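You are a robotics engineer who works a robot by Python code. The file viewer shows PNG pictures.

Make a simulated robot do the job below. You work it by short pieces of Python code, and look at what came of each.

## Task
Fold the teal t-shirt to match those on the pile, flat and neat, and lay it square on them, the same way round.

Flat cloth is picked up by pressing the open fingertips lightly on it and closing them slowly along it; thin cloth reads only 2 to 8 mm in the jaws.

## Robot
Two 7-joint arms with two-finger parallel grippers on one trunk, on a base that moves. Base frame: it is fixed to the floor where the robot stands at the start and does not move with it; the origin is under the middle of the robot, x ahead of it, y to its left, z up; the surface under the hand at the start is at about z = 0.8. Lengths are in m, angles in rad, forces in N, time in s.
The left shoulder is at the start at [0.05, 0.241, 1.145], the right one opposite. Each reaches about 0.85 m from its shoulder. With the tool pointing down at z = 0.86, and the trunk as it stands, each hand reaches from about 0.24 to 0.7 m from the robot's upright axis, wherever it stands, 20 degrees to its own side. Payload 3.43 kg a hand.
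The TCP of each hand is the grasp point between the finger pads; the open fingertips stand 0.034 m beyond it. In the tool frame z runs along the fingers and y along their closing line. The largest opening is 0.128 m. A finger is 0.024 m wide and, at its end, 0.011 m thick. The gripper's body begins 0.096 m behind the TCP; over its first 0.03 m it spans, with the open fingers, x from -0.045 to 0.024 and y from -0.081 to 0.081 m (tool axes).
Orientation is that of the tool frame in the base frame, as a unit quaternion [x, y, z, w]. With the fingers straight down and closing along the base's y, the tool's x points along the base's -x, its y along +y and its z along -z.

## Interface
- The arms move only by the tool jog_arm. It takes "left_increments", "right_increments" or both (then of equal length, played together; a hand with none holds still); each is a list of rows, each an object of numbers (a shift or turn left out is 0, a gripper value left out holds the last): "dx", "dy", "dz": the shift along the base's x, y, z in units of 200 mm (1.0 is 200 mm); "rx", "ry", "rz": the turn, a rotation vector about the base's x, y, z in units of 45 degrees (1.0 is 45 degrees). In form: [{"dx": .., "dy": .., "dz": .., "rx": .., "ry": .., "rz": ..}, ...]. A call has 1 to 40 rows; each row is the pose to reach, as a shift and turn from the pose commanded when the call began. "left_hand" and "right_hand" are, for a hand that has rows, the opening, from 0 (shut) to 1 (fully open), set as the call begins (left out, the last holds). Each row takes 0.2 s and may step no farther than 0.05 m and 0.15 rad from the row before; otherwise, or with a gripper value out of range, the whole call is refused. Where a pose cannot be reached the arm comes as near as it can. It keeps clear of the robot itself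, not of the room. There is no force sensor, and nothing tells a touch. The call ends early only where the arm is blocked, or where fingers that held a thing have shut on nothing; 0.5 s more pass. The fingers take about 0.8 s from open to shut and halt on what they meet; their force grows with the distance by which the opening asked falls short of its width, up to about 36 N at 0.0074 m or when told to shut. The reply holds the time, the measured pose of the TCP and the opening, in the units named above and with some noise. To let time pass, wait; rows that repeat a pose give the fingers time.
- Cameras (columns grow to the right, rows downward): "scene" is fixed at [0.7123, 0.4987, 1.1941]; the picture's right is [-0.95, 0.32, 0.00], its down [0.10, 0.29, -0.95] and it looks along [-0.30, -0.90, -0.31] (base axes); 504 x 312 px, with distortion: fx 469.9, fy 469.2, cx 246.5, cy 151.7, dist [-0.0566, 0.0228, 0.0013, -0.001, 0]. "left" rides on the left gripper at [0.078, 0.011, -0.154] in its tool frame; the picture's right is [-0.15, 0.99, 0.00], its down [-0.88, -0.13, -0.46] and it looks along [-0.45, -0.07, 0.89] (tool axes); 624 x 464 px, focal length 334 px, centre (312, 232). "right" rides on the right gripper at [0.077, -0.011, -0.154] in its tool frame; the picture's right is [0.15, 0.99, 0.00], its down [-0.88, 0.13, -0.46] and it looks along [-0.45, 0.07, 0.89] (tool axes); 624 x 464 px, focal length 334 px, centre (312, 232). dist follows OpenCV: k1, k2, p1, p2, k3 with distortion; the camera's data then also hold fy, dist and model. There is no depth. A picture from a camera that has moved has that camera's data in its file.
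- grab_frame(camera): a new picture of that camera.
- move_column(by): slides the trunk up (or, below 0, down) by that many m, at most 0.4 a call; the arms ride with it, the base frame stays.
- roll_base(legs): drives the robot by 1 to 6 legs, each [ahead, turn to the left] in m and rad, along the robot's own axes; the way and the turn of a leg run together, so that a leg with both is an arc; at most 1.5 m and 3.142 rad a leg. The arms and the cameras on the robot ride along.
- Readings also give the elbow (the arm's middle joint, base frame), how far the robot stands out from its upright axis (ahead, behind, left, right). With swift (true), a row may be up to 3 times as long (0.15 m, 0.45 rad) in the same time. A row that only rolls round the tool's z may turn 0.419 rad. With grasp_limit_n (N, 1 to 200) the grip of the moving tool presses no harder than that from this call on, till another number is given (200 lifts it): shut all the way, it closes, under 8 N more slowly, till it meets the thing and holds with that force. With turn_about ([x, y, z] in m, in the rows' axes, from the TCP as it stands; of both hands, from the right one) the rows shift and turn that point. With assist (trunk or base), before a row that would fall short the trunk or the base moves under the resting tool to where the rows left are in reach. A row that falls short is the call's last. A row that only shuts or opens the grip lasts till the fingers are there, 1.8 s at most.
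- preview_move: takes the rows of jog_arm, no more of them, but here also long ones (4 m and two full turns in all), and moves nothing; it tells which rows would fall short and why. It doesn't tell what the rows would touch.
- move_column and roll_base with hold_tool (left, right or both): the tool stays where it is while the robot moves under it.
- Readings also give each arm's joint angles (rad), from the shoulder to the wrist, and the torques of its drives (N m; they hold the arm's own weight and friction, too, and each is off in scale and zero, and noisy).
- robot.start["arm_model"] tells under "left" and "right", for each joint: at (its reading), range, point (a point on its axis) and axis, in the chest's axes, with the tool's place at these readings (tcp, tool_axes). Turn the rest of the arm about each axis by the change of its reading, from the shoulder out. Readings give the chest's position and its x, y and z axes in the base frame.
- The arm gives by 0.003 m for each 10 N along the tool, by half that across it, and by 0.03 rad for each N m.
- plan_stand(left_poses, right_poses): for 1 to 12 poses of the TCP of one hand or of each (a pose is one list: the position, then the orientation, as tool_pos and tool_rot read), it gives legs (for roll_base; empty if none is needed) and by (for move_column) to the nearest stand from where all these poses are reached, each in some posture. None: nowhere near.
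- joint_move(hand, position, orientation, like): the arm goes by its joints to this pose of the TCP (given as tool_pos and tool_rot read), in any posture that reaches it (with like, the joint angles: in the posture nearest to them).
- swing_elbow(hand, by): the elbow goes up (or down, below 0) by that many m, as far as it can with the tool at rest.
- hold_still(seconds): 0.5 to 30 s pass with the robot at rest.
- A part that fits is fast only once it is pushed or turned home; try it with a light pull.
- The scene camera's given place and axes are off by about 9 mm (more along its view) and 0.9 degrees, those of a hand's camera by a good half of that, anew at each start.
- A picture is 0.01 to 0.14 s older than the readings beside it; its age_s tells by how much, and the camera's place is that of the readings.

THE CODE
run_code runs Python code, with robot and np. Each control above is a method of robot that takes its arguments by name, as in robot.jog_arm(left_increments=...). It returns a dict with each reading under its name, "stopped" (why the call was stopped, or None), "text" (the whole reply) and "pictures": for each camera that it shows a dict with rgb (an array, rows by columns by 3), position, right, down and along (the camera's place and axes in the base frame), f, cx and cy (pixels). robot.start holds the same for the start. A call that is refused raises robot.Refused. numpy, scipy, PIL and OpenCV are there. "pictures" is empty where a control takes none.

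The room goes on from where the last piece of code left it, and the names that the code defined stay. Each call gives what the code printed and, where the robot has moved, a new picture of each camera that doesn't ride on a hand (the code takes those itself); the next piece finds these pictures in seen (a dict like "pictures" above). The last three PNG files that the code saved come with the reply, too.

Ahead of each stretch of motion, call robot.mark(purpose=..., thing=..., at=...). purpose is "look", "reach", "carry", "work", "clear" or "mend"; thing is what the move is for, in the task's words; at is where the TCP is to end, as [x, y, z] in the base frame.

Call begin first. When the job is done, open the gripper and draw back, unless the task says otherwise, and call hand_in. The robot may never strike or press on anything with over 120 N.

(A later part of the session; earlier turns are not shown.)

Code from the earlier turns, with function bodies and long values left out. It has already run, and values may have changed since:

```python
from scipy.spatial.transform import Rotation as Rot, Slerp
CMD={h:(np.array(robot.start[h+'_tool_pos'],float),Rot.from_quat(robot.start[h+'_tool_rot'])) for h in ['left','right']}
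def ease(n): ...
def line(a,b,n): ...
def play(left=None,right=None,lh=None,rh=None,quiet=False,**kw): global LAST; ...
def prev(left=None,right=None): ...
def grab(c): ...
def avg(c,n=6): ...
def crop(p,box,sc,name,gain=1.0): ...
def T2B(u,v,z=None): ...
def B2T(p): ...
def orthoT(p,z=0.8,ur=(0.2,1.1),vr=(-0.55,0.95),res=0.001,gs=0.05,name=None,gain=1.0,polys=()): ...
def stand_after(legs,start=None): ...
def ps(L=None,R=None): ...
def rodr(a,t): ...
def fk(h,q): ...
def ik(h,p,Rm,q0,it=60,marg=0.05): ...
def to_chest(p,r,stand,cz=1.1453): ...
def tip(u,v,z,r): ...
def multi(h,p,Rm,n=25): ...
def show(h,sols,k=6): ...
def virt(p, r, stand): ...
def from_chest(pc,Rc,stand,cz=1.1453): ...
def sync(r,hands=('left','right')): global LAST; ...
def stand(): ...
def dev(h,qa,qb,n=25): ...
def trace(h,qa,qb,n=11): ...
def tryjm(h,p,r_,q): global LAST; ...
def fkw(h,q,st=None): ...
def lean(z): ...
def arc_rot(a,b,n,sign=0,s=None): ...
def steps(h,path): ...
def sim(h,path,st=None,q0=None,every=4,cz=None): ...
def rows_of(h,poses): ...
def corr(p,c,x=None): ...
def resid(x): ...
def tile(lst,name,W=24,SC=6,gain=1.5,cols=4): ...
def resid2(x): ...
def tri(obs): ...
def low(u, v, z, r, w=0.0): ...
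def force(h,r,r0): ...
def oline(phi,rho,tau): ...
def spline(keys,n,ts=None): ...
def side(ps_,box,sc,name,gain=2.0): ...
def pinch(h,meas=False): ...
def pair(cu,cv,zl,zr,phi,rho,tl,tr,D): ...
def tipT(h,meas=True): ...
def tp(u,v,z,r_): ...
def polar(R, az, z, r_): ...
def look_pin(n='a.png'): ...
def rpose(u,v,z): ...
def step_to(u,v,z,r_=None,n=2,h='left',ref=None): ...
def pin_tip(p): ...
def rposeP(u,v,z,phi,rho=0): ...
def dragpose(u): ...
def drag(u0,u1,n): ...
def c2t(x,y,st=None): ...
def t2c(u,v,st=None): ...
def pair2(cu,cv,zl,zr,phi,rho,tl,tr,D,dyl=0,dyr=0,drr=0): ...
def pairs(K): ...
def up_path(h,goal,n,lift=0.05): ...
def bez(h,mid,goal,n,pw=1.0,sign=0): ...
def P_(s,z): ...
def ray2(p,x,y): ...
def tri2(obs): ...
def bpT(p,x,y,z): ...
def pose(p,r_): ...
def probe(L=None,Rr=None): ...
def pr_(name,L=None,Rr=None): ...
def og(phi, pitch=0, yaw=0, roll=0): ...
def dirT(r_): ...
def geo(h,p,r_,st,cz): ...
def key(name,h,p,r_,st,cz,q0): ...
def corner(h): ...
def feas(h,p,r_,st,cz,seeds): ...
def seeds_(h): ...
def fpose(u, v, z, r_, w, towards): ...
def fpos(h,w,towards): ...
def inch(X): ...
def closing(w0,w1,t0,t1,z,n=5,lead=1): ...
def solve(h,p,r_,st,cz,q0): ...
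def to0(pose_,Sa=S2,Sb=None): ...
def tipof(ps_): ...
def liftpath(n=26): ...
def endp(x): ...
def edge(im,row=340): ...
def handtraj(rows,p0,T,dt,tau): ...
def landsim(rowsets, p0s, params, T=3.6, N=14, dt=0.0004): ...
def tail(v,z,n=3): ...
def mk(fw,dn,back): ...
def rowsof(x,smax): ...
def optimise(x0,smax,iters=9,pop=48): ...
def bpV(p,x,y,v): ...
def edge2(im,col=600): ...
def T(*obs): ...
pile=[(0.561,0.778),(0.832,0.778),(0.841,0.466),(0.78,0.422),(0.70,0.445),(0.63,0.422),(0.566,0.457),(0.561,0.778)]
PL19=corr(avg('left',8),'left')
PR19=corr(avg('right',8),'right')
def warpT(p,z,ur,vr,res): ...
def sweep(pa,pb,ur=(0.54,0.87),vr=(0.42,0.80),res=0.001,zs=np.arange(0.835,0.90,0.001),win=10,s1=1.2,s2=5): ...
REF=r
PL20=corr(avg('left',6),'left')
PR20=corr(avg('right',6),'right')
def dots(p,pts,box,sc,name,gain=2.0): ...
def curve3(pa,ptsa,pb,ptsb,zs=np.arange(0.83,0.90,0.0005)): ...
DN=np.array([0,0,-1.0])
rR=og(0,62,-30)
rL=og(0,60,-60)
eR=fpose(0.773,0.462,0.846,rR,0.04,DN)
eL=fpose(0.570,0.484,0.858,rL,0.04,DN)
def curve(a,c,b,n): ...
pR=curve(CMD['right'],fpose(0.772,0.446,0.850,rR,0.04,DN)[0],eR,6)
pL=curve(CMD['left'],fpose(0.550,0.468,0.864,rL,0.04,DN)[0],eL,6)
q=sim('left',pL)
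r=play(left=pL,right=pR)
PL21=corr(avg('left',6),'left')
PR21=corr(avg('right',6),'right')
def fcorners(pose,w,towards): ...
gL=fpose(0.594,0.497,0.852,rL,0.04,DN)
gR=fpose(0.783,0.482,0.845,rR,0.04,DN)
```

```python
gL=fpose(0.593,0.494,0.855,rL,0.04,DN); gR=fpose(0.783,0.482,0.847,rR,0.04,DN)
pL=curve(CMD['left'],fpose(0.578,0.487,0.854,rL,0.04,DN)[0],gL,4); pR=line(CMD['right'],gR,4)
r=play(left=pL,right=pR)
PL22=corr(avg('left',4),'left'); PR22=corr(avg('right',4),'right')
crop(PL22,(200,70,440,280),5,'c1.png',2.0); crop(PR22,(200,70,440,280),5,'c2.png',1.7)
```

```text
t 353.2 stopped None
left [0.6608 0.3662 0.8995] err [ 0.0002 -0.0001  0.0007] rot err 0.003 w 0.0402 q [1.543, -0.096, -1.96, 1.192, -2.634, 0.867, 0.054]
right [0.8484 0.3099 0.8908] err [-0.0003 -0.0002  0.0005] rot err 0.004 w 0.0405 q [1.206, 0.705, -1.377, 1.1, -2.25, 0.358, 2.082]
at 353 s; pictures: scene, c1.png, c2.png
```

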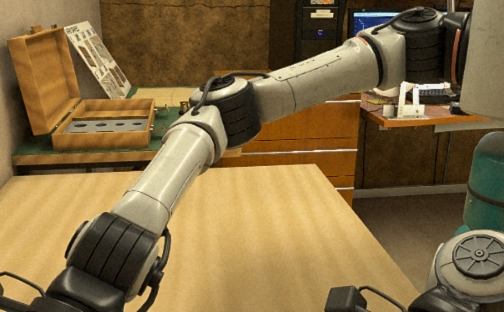

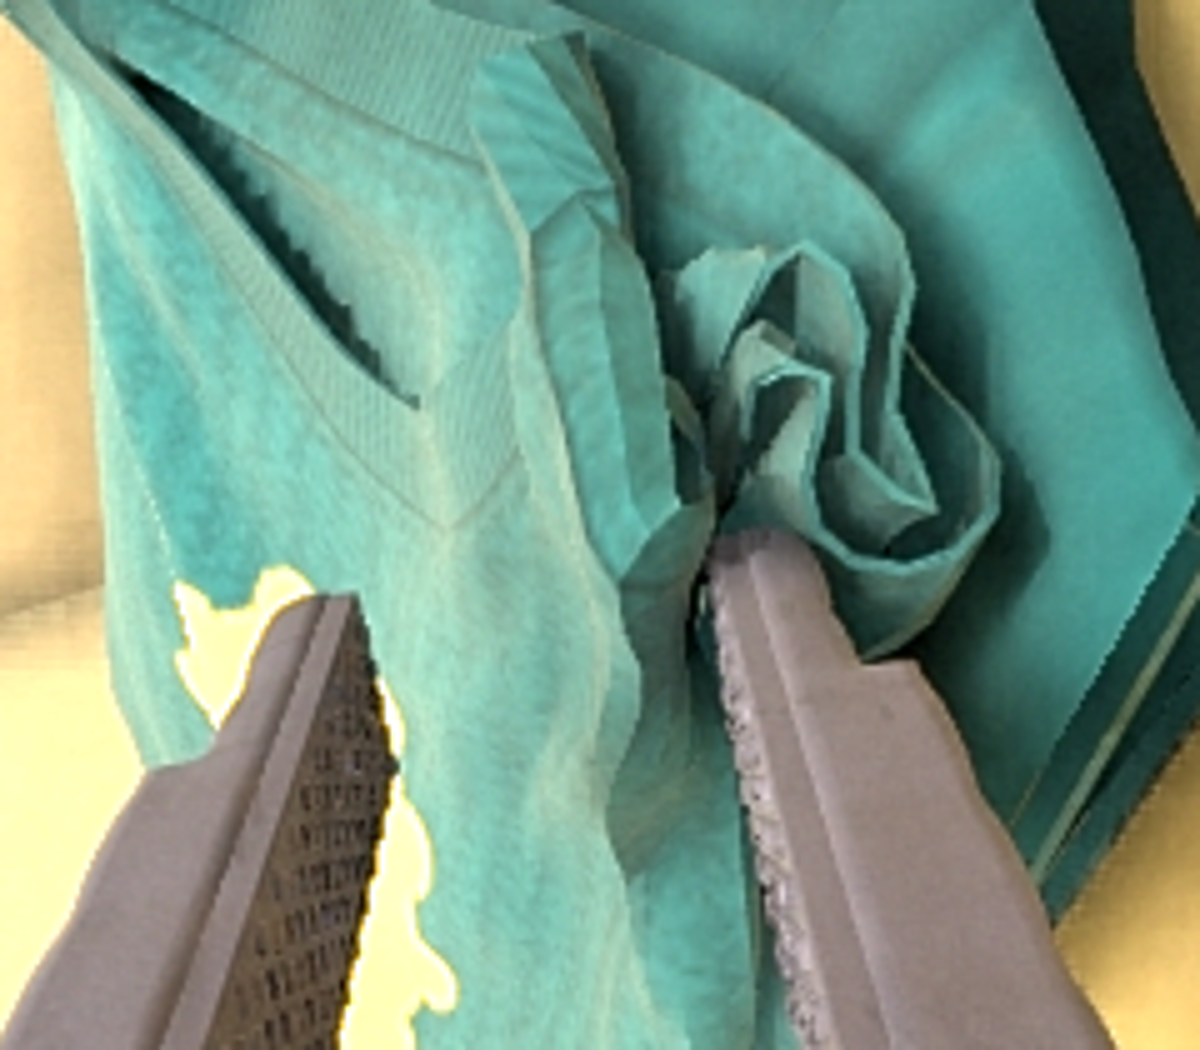

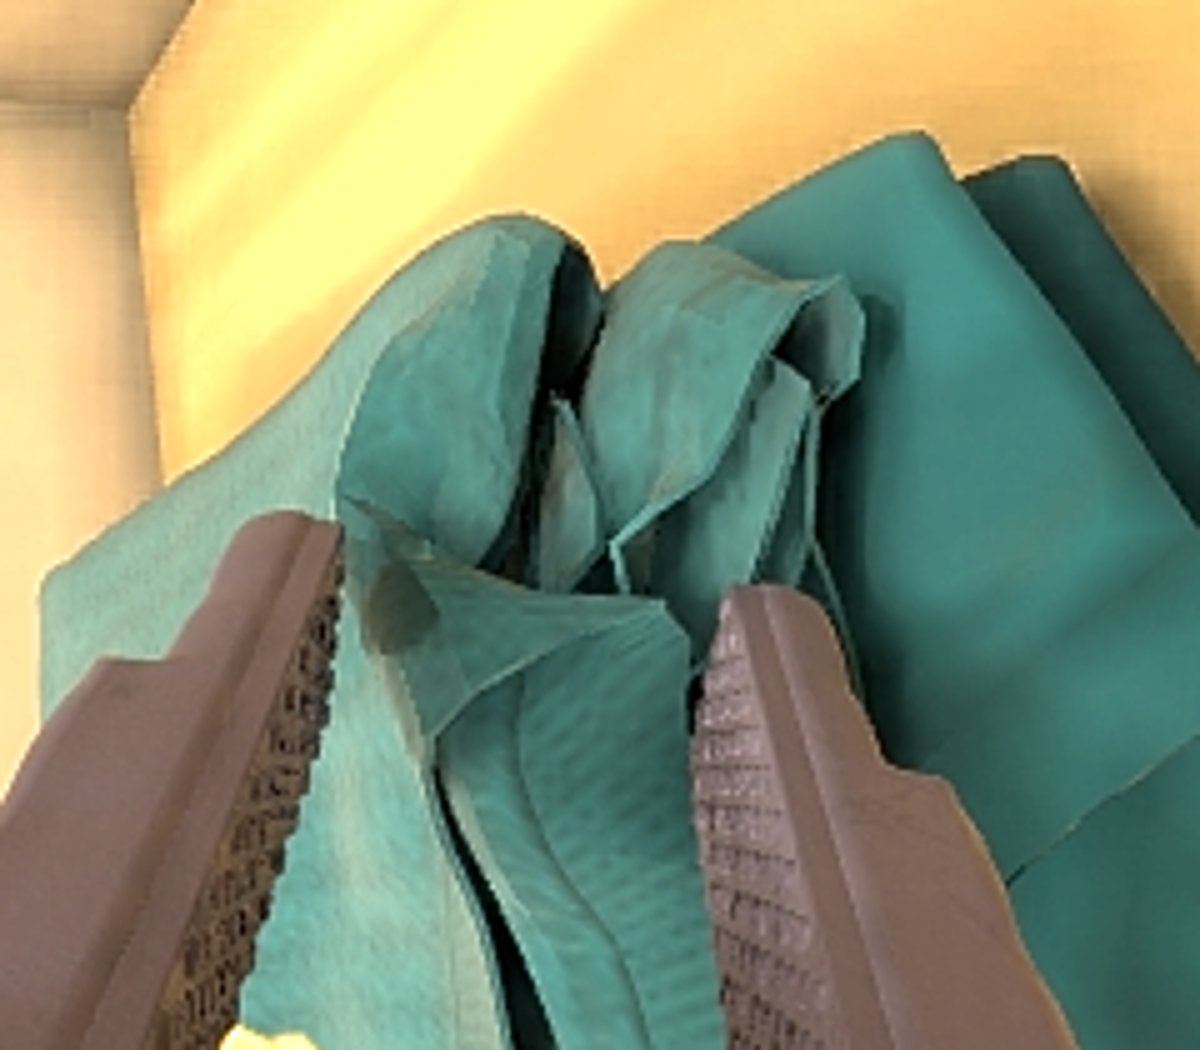

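```python
hL=fpose(0.593,0.494,0.856,rL,0.02,DN); hR=fpose(0.783,0.482,0.847,rR,0.02,DN)
r=play(left=line(CMD['left'],hL,3),right=line(CMD['right'],hR,3),lh=0.02/0.128,rh=0.02/0.128,grasp_limit_n=7.5)
PL23=corr(avg('left',4),'left'); PR23=corr(avg('right',4),'right')
crop(PL23,(200,70,440,280),5,'c1.png',2.0); crop(PR23,(200,70,440,280),5,'c2.png',1.7)
```

```text
t 354.5 stopped None
left [0.6556 0.3643 0.8912] err [-0.0003 -0.0004  0.    ] rot err 0.003 w 0.024 q [1.527, -0.089, -1.967, 1.211, -2.663, 0.878, 0.079]
right [0.8452 0.307  0.8819] err [-0.0005  0.0004  0.0004] rot err 0.005 w 0.0246 q [1.199, 0.712, -1.398, 1.108, -2.271, 0.344, 2.117]
at 355 s; pictures: scene, c1.png, c2.png
```

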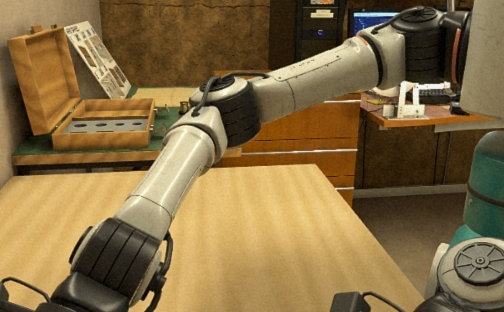

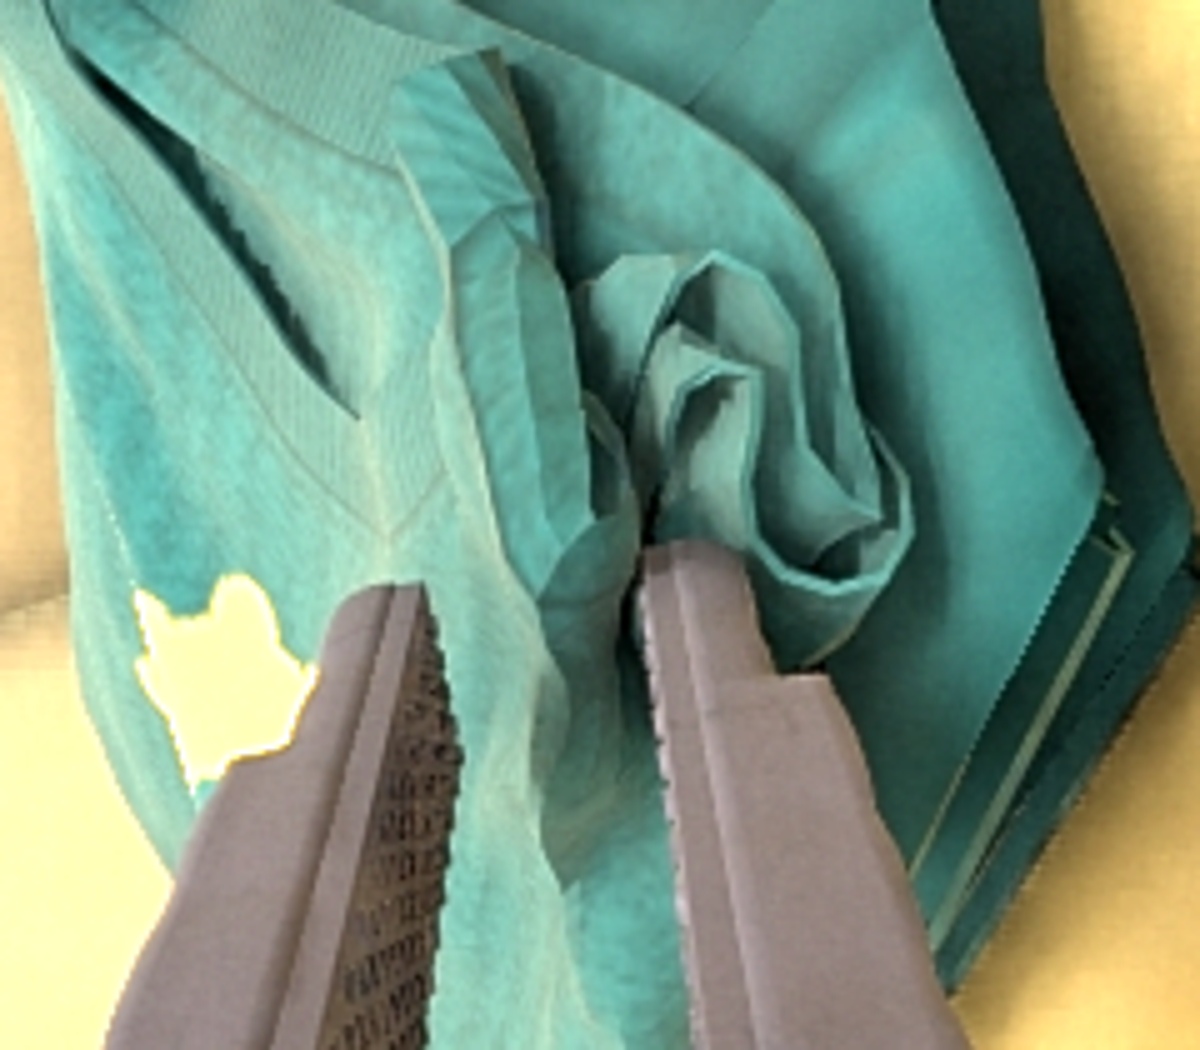

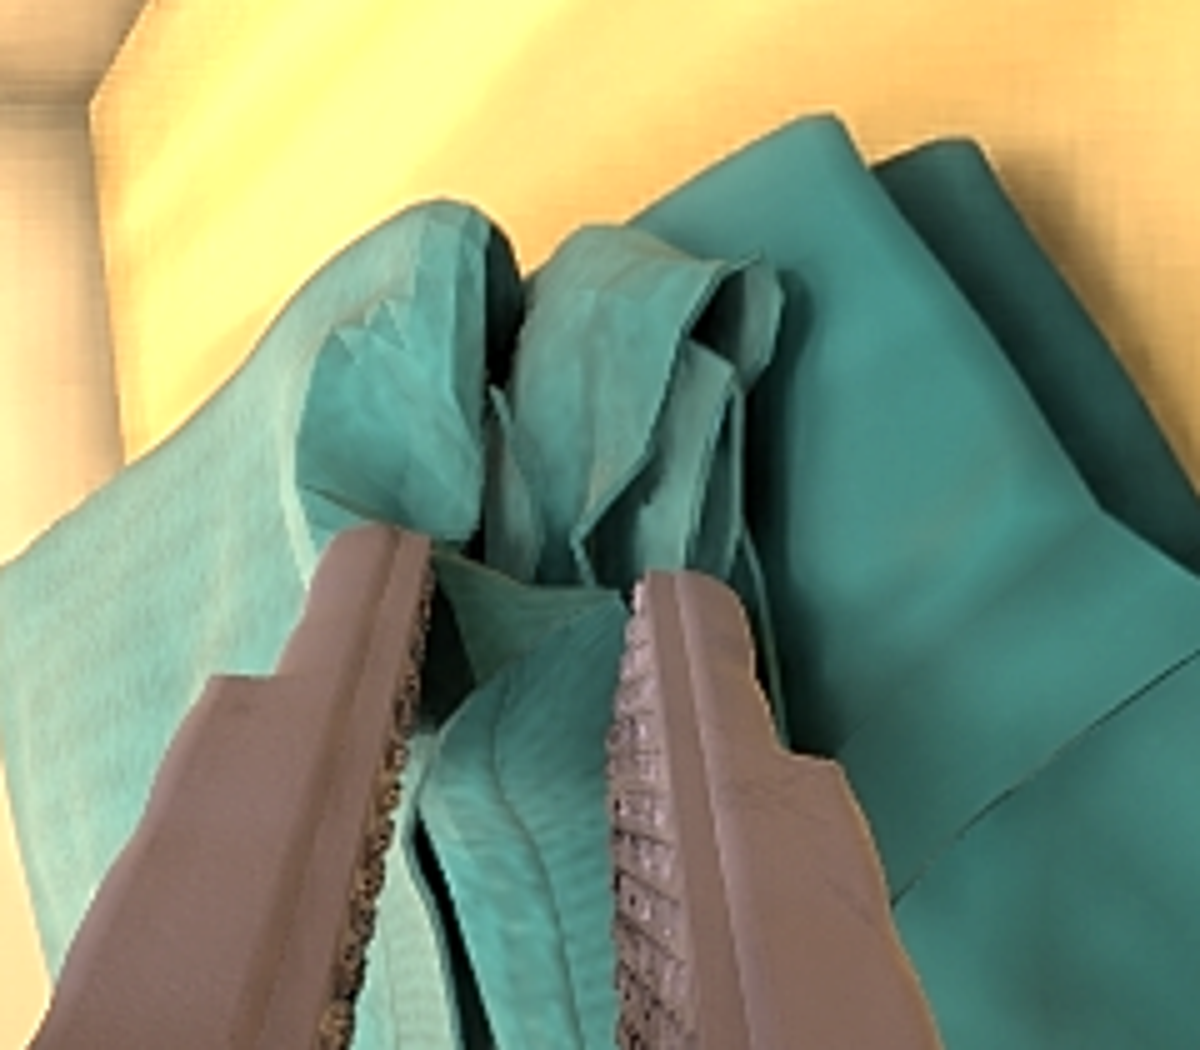

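```python
rL=og(0,52,-60)
kL=fpose(0.594,0.495,0.858,rL,0.006,DN); kR=fpose(0.783,0.483,0.849,rR,0.006,DN)
pL=line(CMD['left'],kL,4)+[kL]*2; pR=line(CMD['right'],kR,4)+[kR]*2
r=play(left=pL,right=pR,lh=0,rh=0)
PL24=corr(avg('left',4),'left'); PR24=corr(avg('right',4),'right')
crop(PL24,(200,70,440,280),5,'c1.png',2.0); crop(PR24,(200,70,440,280),5,'c2.png',1.7)
```

```text
t 356.6 stopped None
left [0.6567 0.3652 0.8903] err [-0.0005 -0.0003  0.0003] rot err 0.003 w 0.0038 q [1.562, -0.113, -1.937, 1.131, -2.389, 0.848, -0.136]
right [0.8438 0.3051 0.8773] err [ 0.0001  0.     -0.    ] rot err 0.005 w 0.0024 q [1.183, 0.716, -1.386, 1.114, -2.293, 0.34, 2.129]
at 357 s; pictures: scene, c1.png, c2.png
```

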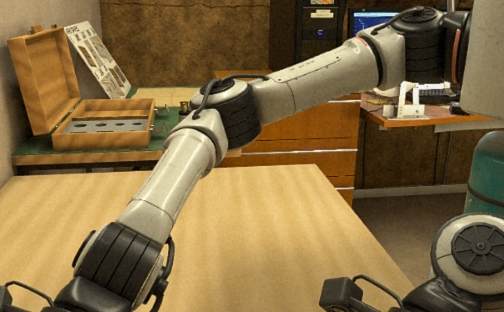

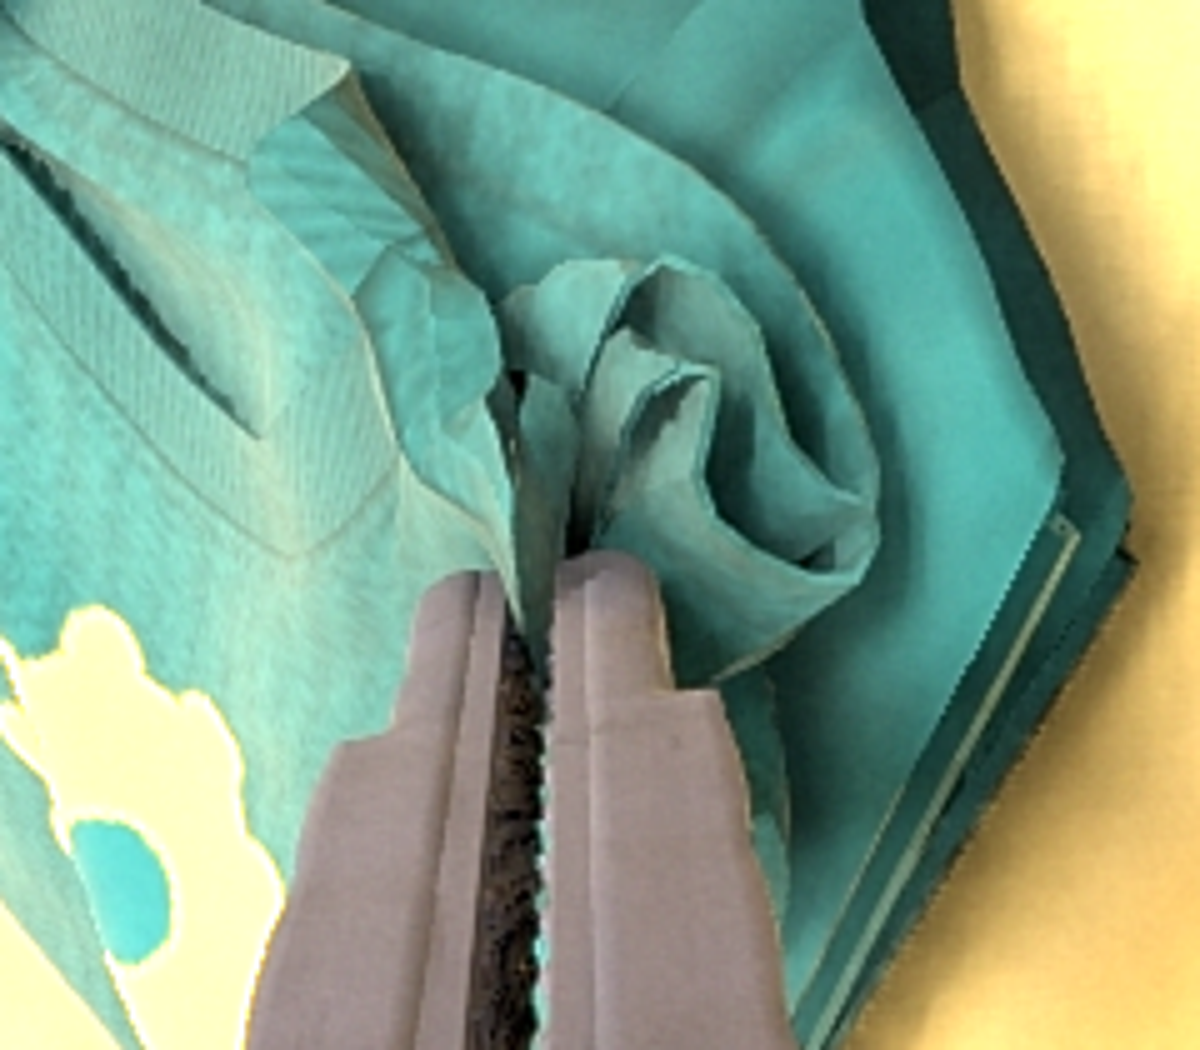

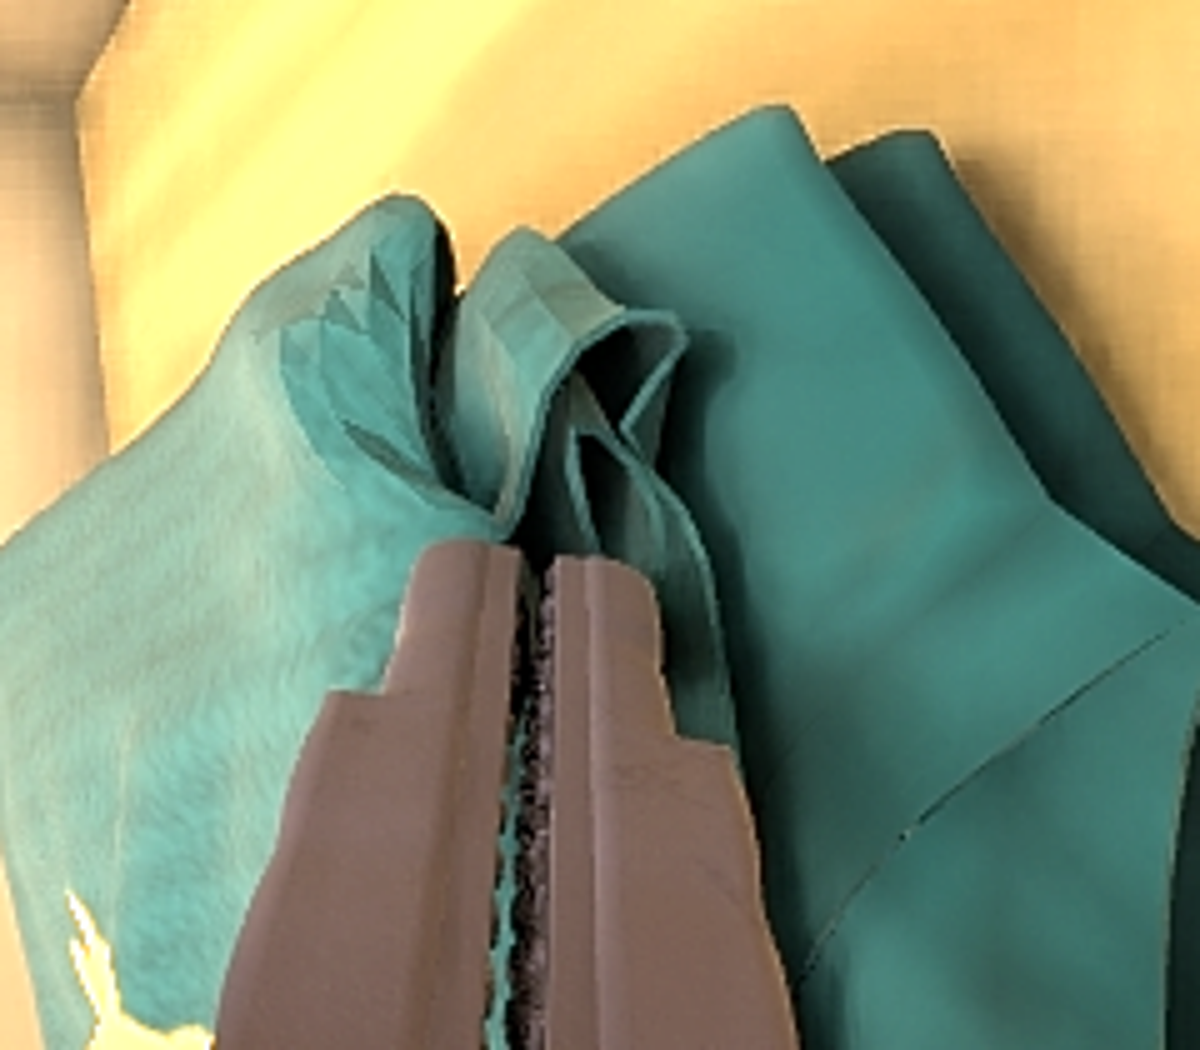

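```python
a=tipT('left',False); b=tipT('right',False); print(a,b)
kl=spline([a,(0.584,0.489,0.869),(0.576,0.479,0.876),(0.574,0.469,0.880)],10)
kr=spline([b,(0.783,0.477,0.863),(0.782,0.459,0.879),(0.781,0.440,0.880)],10)
pL=[tp(*k,rL) for k in kl]; pR=[tp(*k,rR) for k in kr]
robot.mark(purpose='work',thing='teal t-shirt: pull its top half flat',at=list(map(float,pR[-1][0])))
r=play(left=pL,right=pR)
PL25=corr(avg('left',6),'left'); PR25=corr(avg('right',6),'right')
crop(PL25,(120,0,480,340),3,'c1.png',1.8); crop(PR25,(120,60,480,400),3,'c2.png',1.5)
```

```text
[0.59853202 0.49761656 0.86903215] [0.78499525 0.48645588 0.86136127]
t 359.0 stopped None
left [0.628  0.3424 0.9012] err [0.0004 0.0003 0.0003] rot err 0.002 w 0.0038 q [1.616, -0.079, -1.944, 1.319, -2.423, 0.949, -0.019]
right [0.8307 0.26   0.8964] err [-0.0002 -0.0002  0.0004] rot err 0.005 w 0.0024 q [1.147, 0.888, -1.333, 1.332, -2.325, 0.393, 2.164]
at 359 s; pictures: scene, c1.png, c2.png
```

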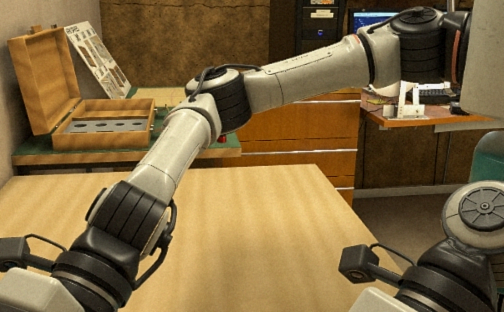

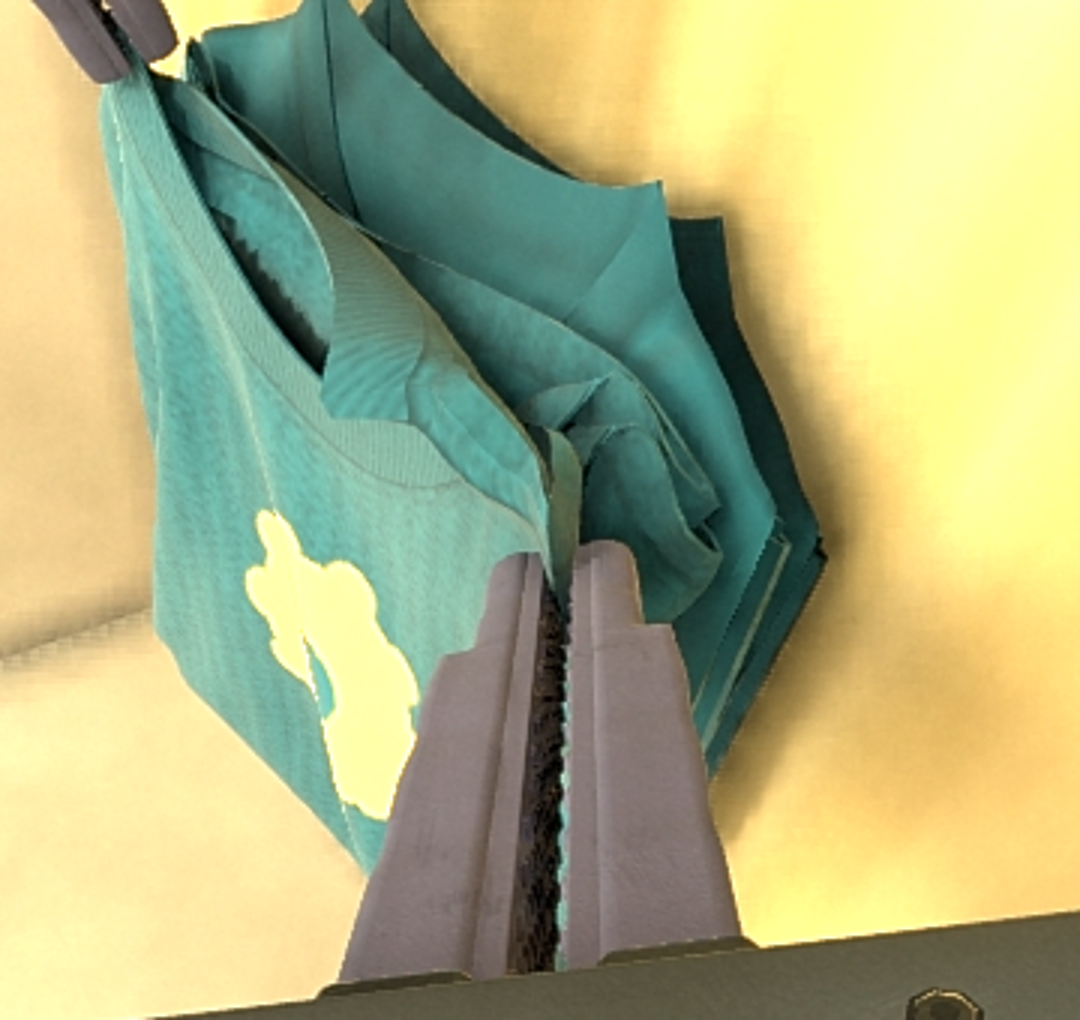

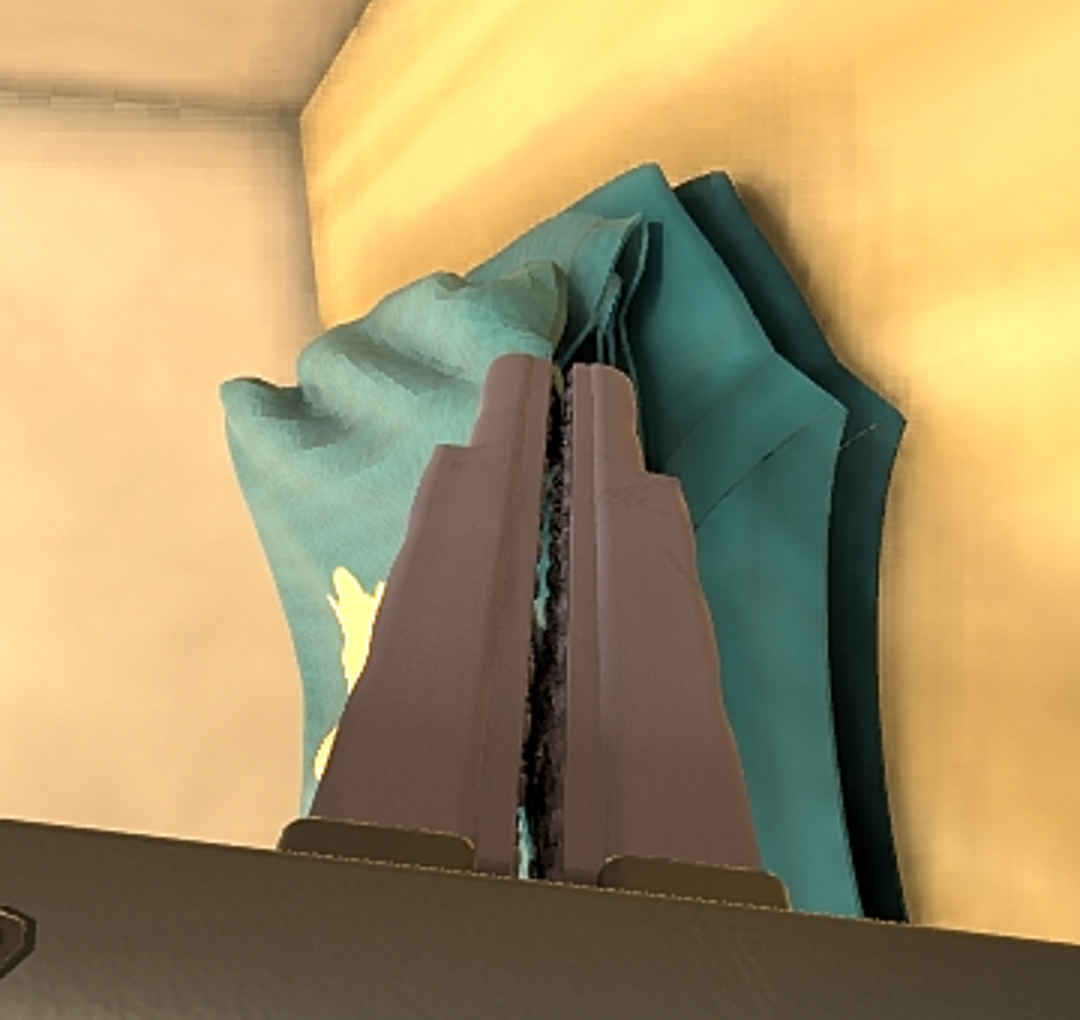

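```python
print(B2T(PR25['position']),B2T(PL25['position']))
print('far fold corner',tri2([(PR25,194,188.3),(PL25,172.7,211.7)]))
for z in (0.86,0.87,0.88,0.89): print(z,'far sh',bpT(PR25,306.7,148.3,z),'far fold',bpT(PR25,194,188.3,z),'wave1',bpT(PR25,120+305/3,60+350/3,z),'wave2',bpT(PR25,120+440/3,60+272/3,z),'gear c',bpT(PL25,120+322/3,690/3,z))
print('hem far',bpT(PR25,120+642/3,60+218/3,0.845),'hem near',bpT(PL25,120+720/3,505/3,0.844))
print('gear tooth',tri2([(PR25,120+343/3,60+570/3),(PL25,120+270/3,512/3)]))
orthoT(PL25,z=0.872,ur=(0.5,0.92),vr=(0.38,0.84),res=0.0005,gs=0.05,name='o2.png',gain=1.8,polys=[pile])
crop(PR25,(180,100,360,340),5,'c2.png',1.7)
```

```text
[0.76685581 0.27350611 0.96756943] [0.47496638 0.32741808 0.98487873]
far fold corner (array([0.8283, 0.719 , 0.8924]), [0.0003, 0.0003])
0.86 far sh [0.818 0.47  0.86 ] far fold [0.854 0.908 0.86 ] wave1 [0.839 0.701 0.86 ] wave2 [0.834 0.541 0.86 ] gear c [0.722 0.668 0.86 ]
0.87 far sh [0.813 0.451 0.87 ] far fold [0.846 0.849 0.87 ] wave1 [0.833 0.661 0.87 ] wave2 [0.828 0.516 0.87 ] gear c [0.702 0.64  0.87 ]
0.88 far sh [0.809 0.433 0.88 ] far fold [0.838 0.79  0.88 ] wave1 [0.826 0.621 0.88 ] wave2 [0.821 0.491 0.88 ] gear c [0.682 0.613 0.88 ]
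0.89 far sh [0.804 0.415 0.89 ] far fold [0.83  0.731 0.89 ] wave1 [0.819 0.582 0.89 ] wave2 [0.815 0.466 0.89 ] gear c [0.663 0.586 0.89 ]
hem far [0.826 0.458 0.845] hem near [0.573 0.456 0.844]
gear tooth (array([0.7489, 0.5894, 0.8739]), [0.009, 0.009])
at 359 s; pictures: o2.png, c2.png
```

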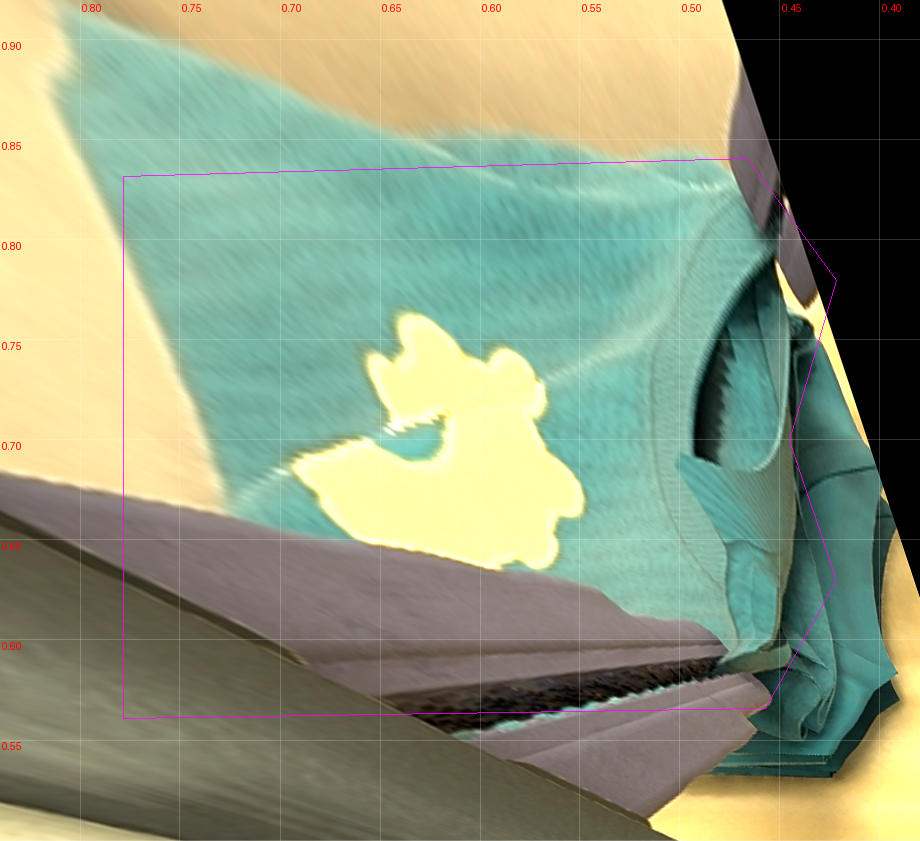

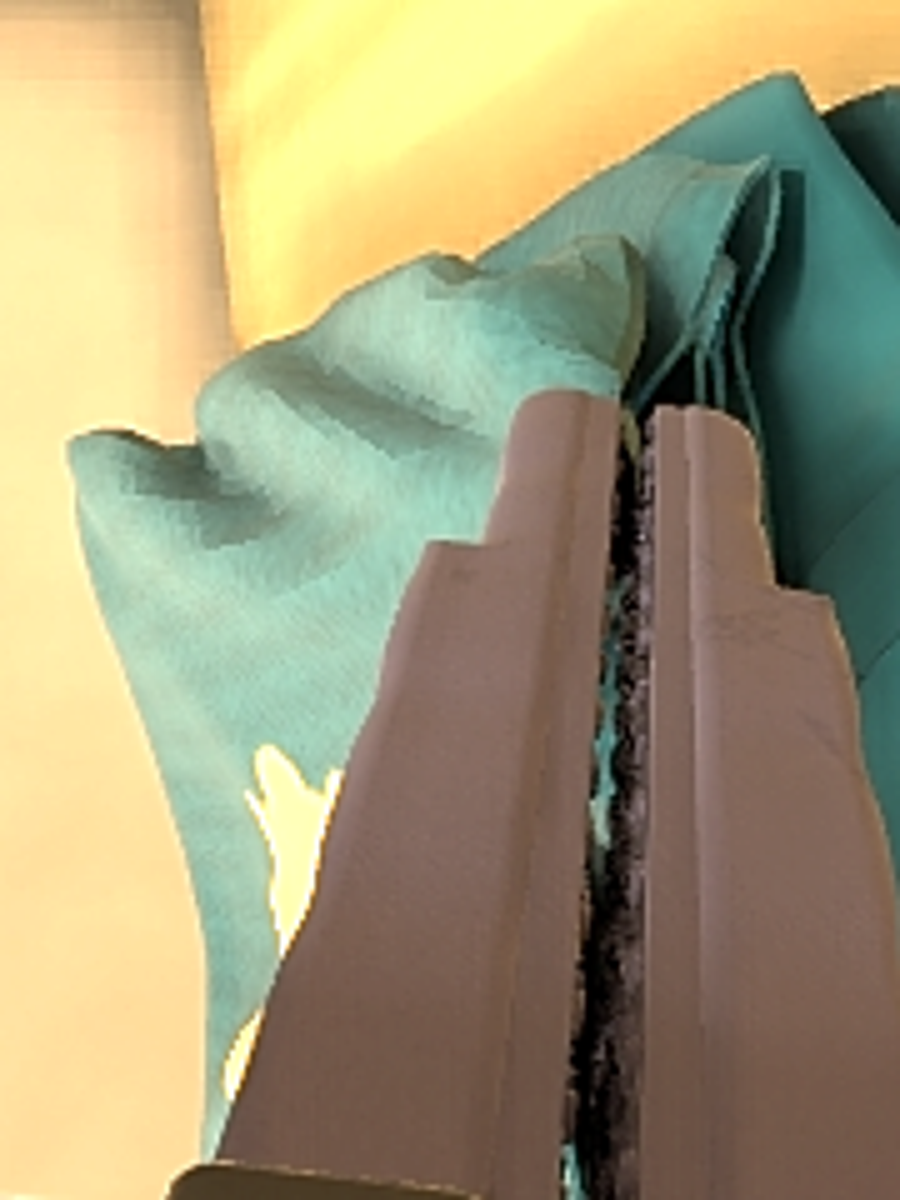

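```python
dL=fpose(0.569,0.464,0.855,rL,0.004,DN); dR=fpose(0.781,0.444,0.843,rR,0.003,DN)
robot.mark(purpose='carry',thing='teal t-shirt: shoulders down on the pile',at=list(map(float,dR[0])))
r=play(left=line(CMD['left'],dL,4),right=line(CMD['right'],dR,4))
print(tipT('left'),tipT('right'))
PL26=corr(avg('left',4),'left'); PR26=corr(avg('right',4),'right')
crop(PL26,(120,0,480,340),3,'c1.png',1.8); crop(PR26,(120,60,480,400),3,'c2.png',1.5)
```

```text
t 360.2 stopped None
left [0.6264 0.3395 0.8865] err [ 0.0003 -0.0002  0.0003] rot err 0.003 w 0.0038 q [1.588, -0.087, -1.96, 1.311, -2.456, 0.946, 0.007]
right [0.8338 0.2665 0.8701] err [-0.     -0.0001  0.0001] rot err 0.003 w 0.0024 q [1.119, 0.84, -1.351, 1.257, -2.367, 0.335, 2.19]
[0.57335325 0.46613902 0.86558347] [0.78255919 0.4467463  0.85413993]
at 360 s; pictures: scene, c1.png, c2.png
```

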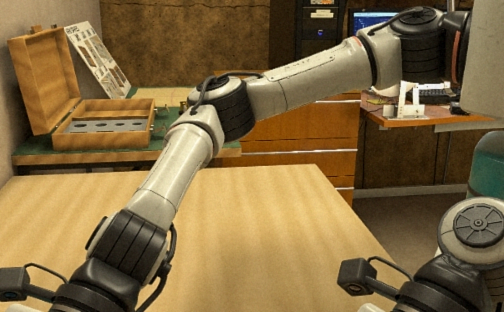

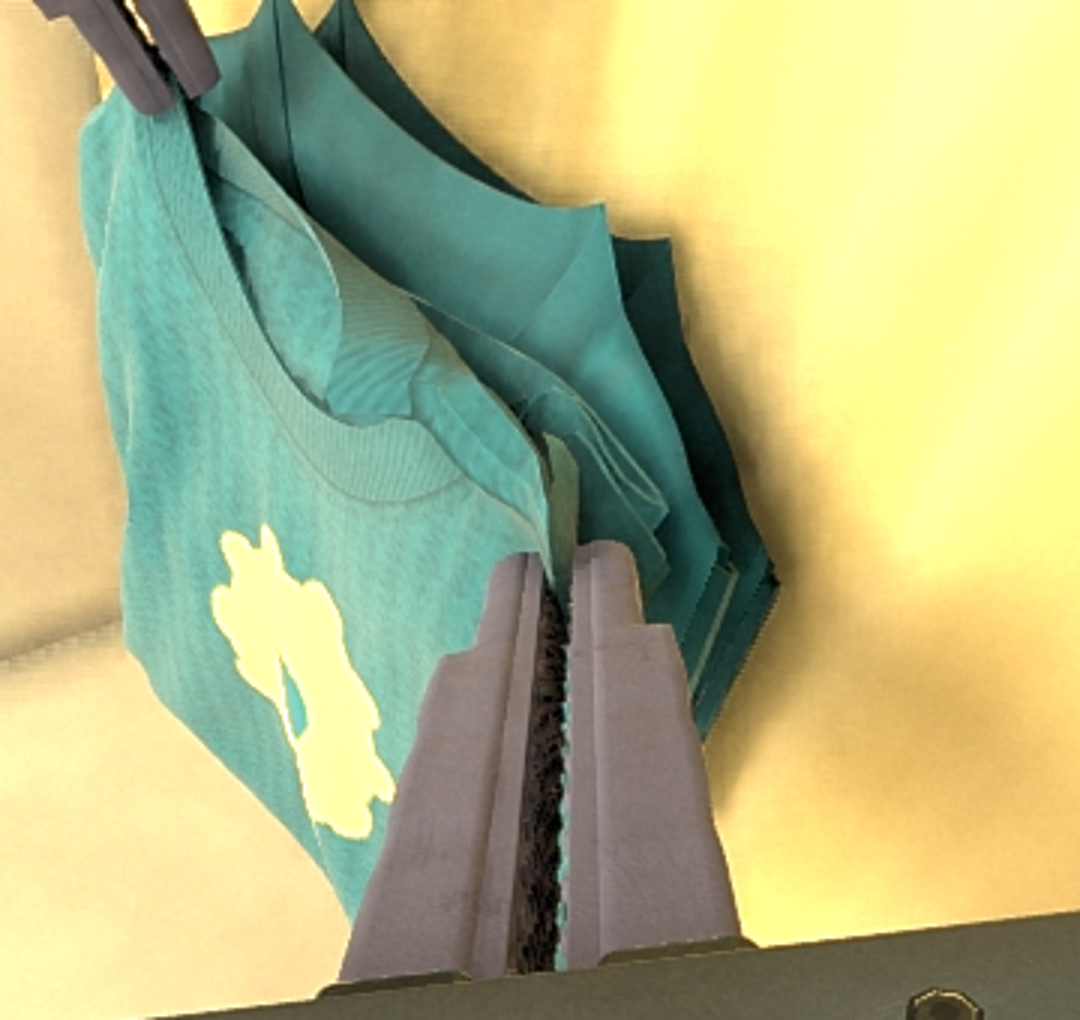

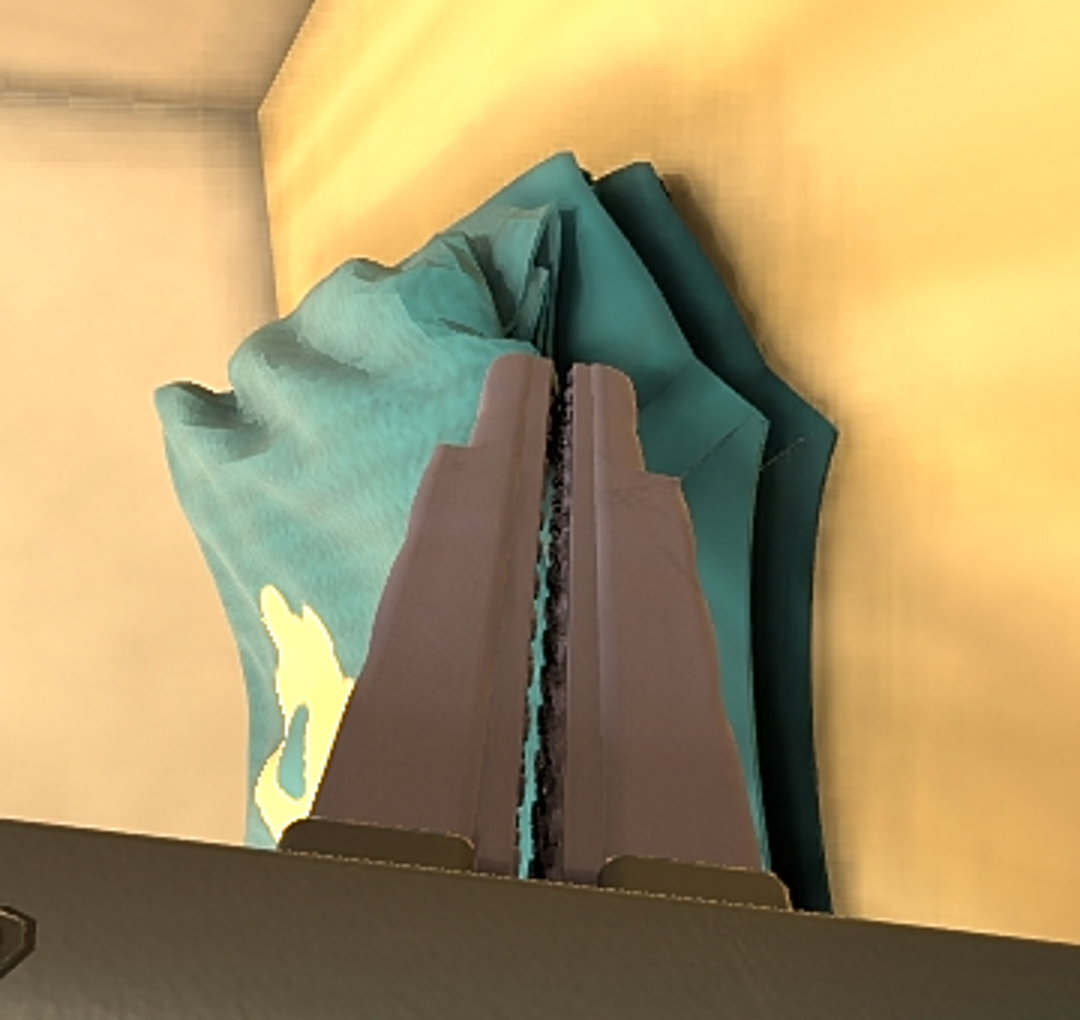

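```python
robot.mark(purpose='clear',thing='teal t-shirt',at=list(map(float,tip(0.72,0.50,1.04,og(0,30,-22)))))
oL=fpose(0.569,0.464,0.855,rL,0.028,DN); oR=fpose(0.781,0.444,0.843,rR,0.028,DN)
bL=fpose(0.545,0.450,0.858,rL,0.028,DN); bR=fpose(0.768,0.420,0.846,rR,0.028,DN)
pL=[CMD['left']]+line(CMD['left'],oL,3)+line(oL,bL,4); pR=[CMD['right']]+line(CMD['right'],oR,3)+line(oR,bR,4)
r=play(left=pL,right=pR,lh=0.028/0.128,rh=0.028/0.128,grasp_limit_n=200)
PL27=corr(avg('left',4),'left'); PR27=corr(avg('right',4),'right')
crop(PL27,(120,0,480,340),3,'c1.png',1.8); crop(PR27,(120,60,480,400),3,'c2.png',1.5)
```

```text
t 363.0 stopped None
left [0.607  0.3328 0.8986] err [ 0.0001 -0.0001 -0.    ] rot err 0.003 w 0.0278 q [1.62, -0.049, -1.944, 1.429, -2.466, 1.011, 0.045]
right [0.8198 0.2501 0.8842] err [-0.0005  0.0001  0.0002] rot err 0.003 w 0.0284 q [1.084, 0.92, -1.295, 1.388, -2.412, 0.391, 2.231]
at 363 s; pictures: scene, c1.png, c2.png
```

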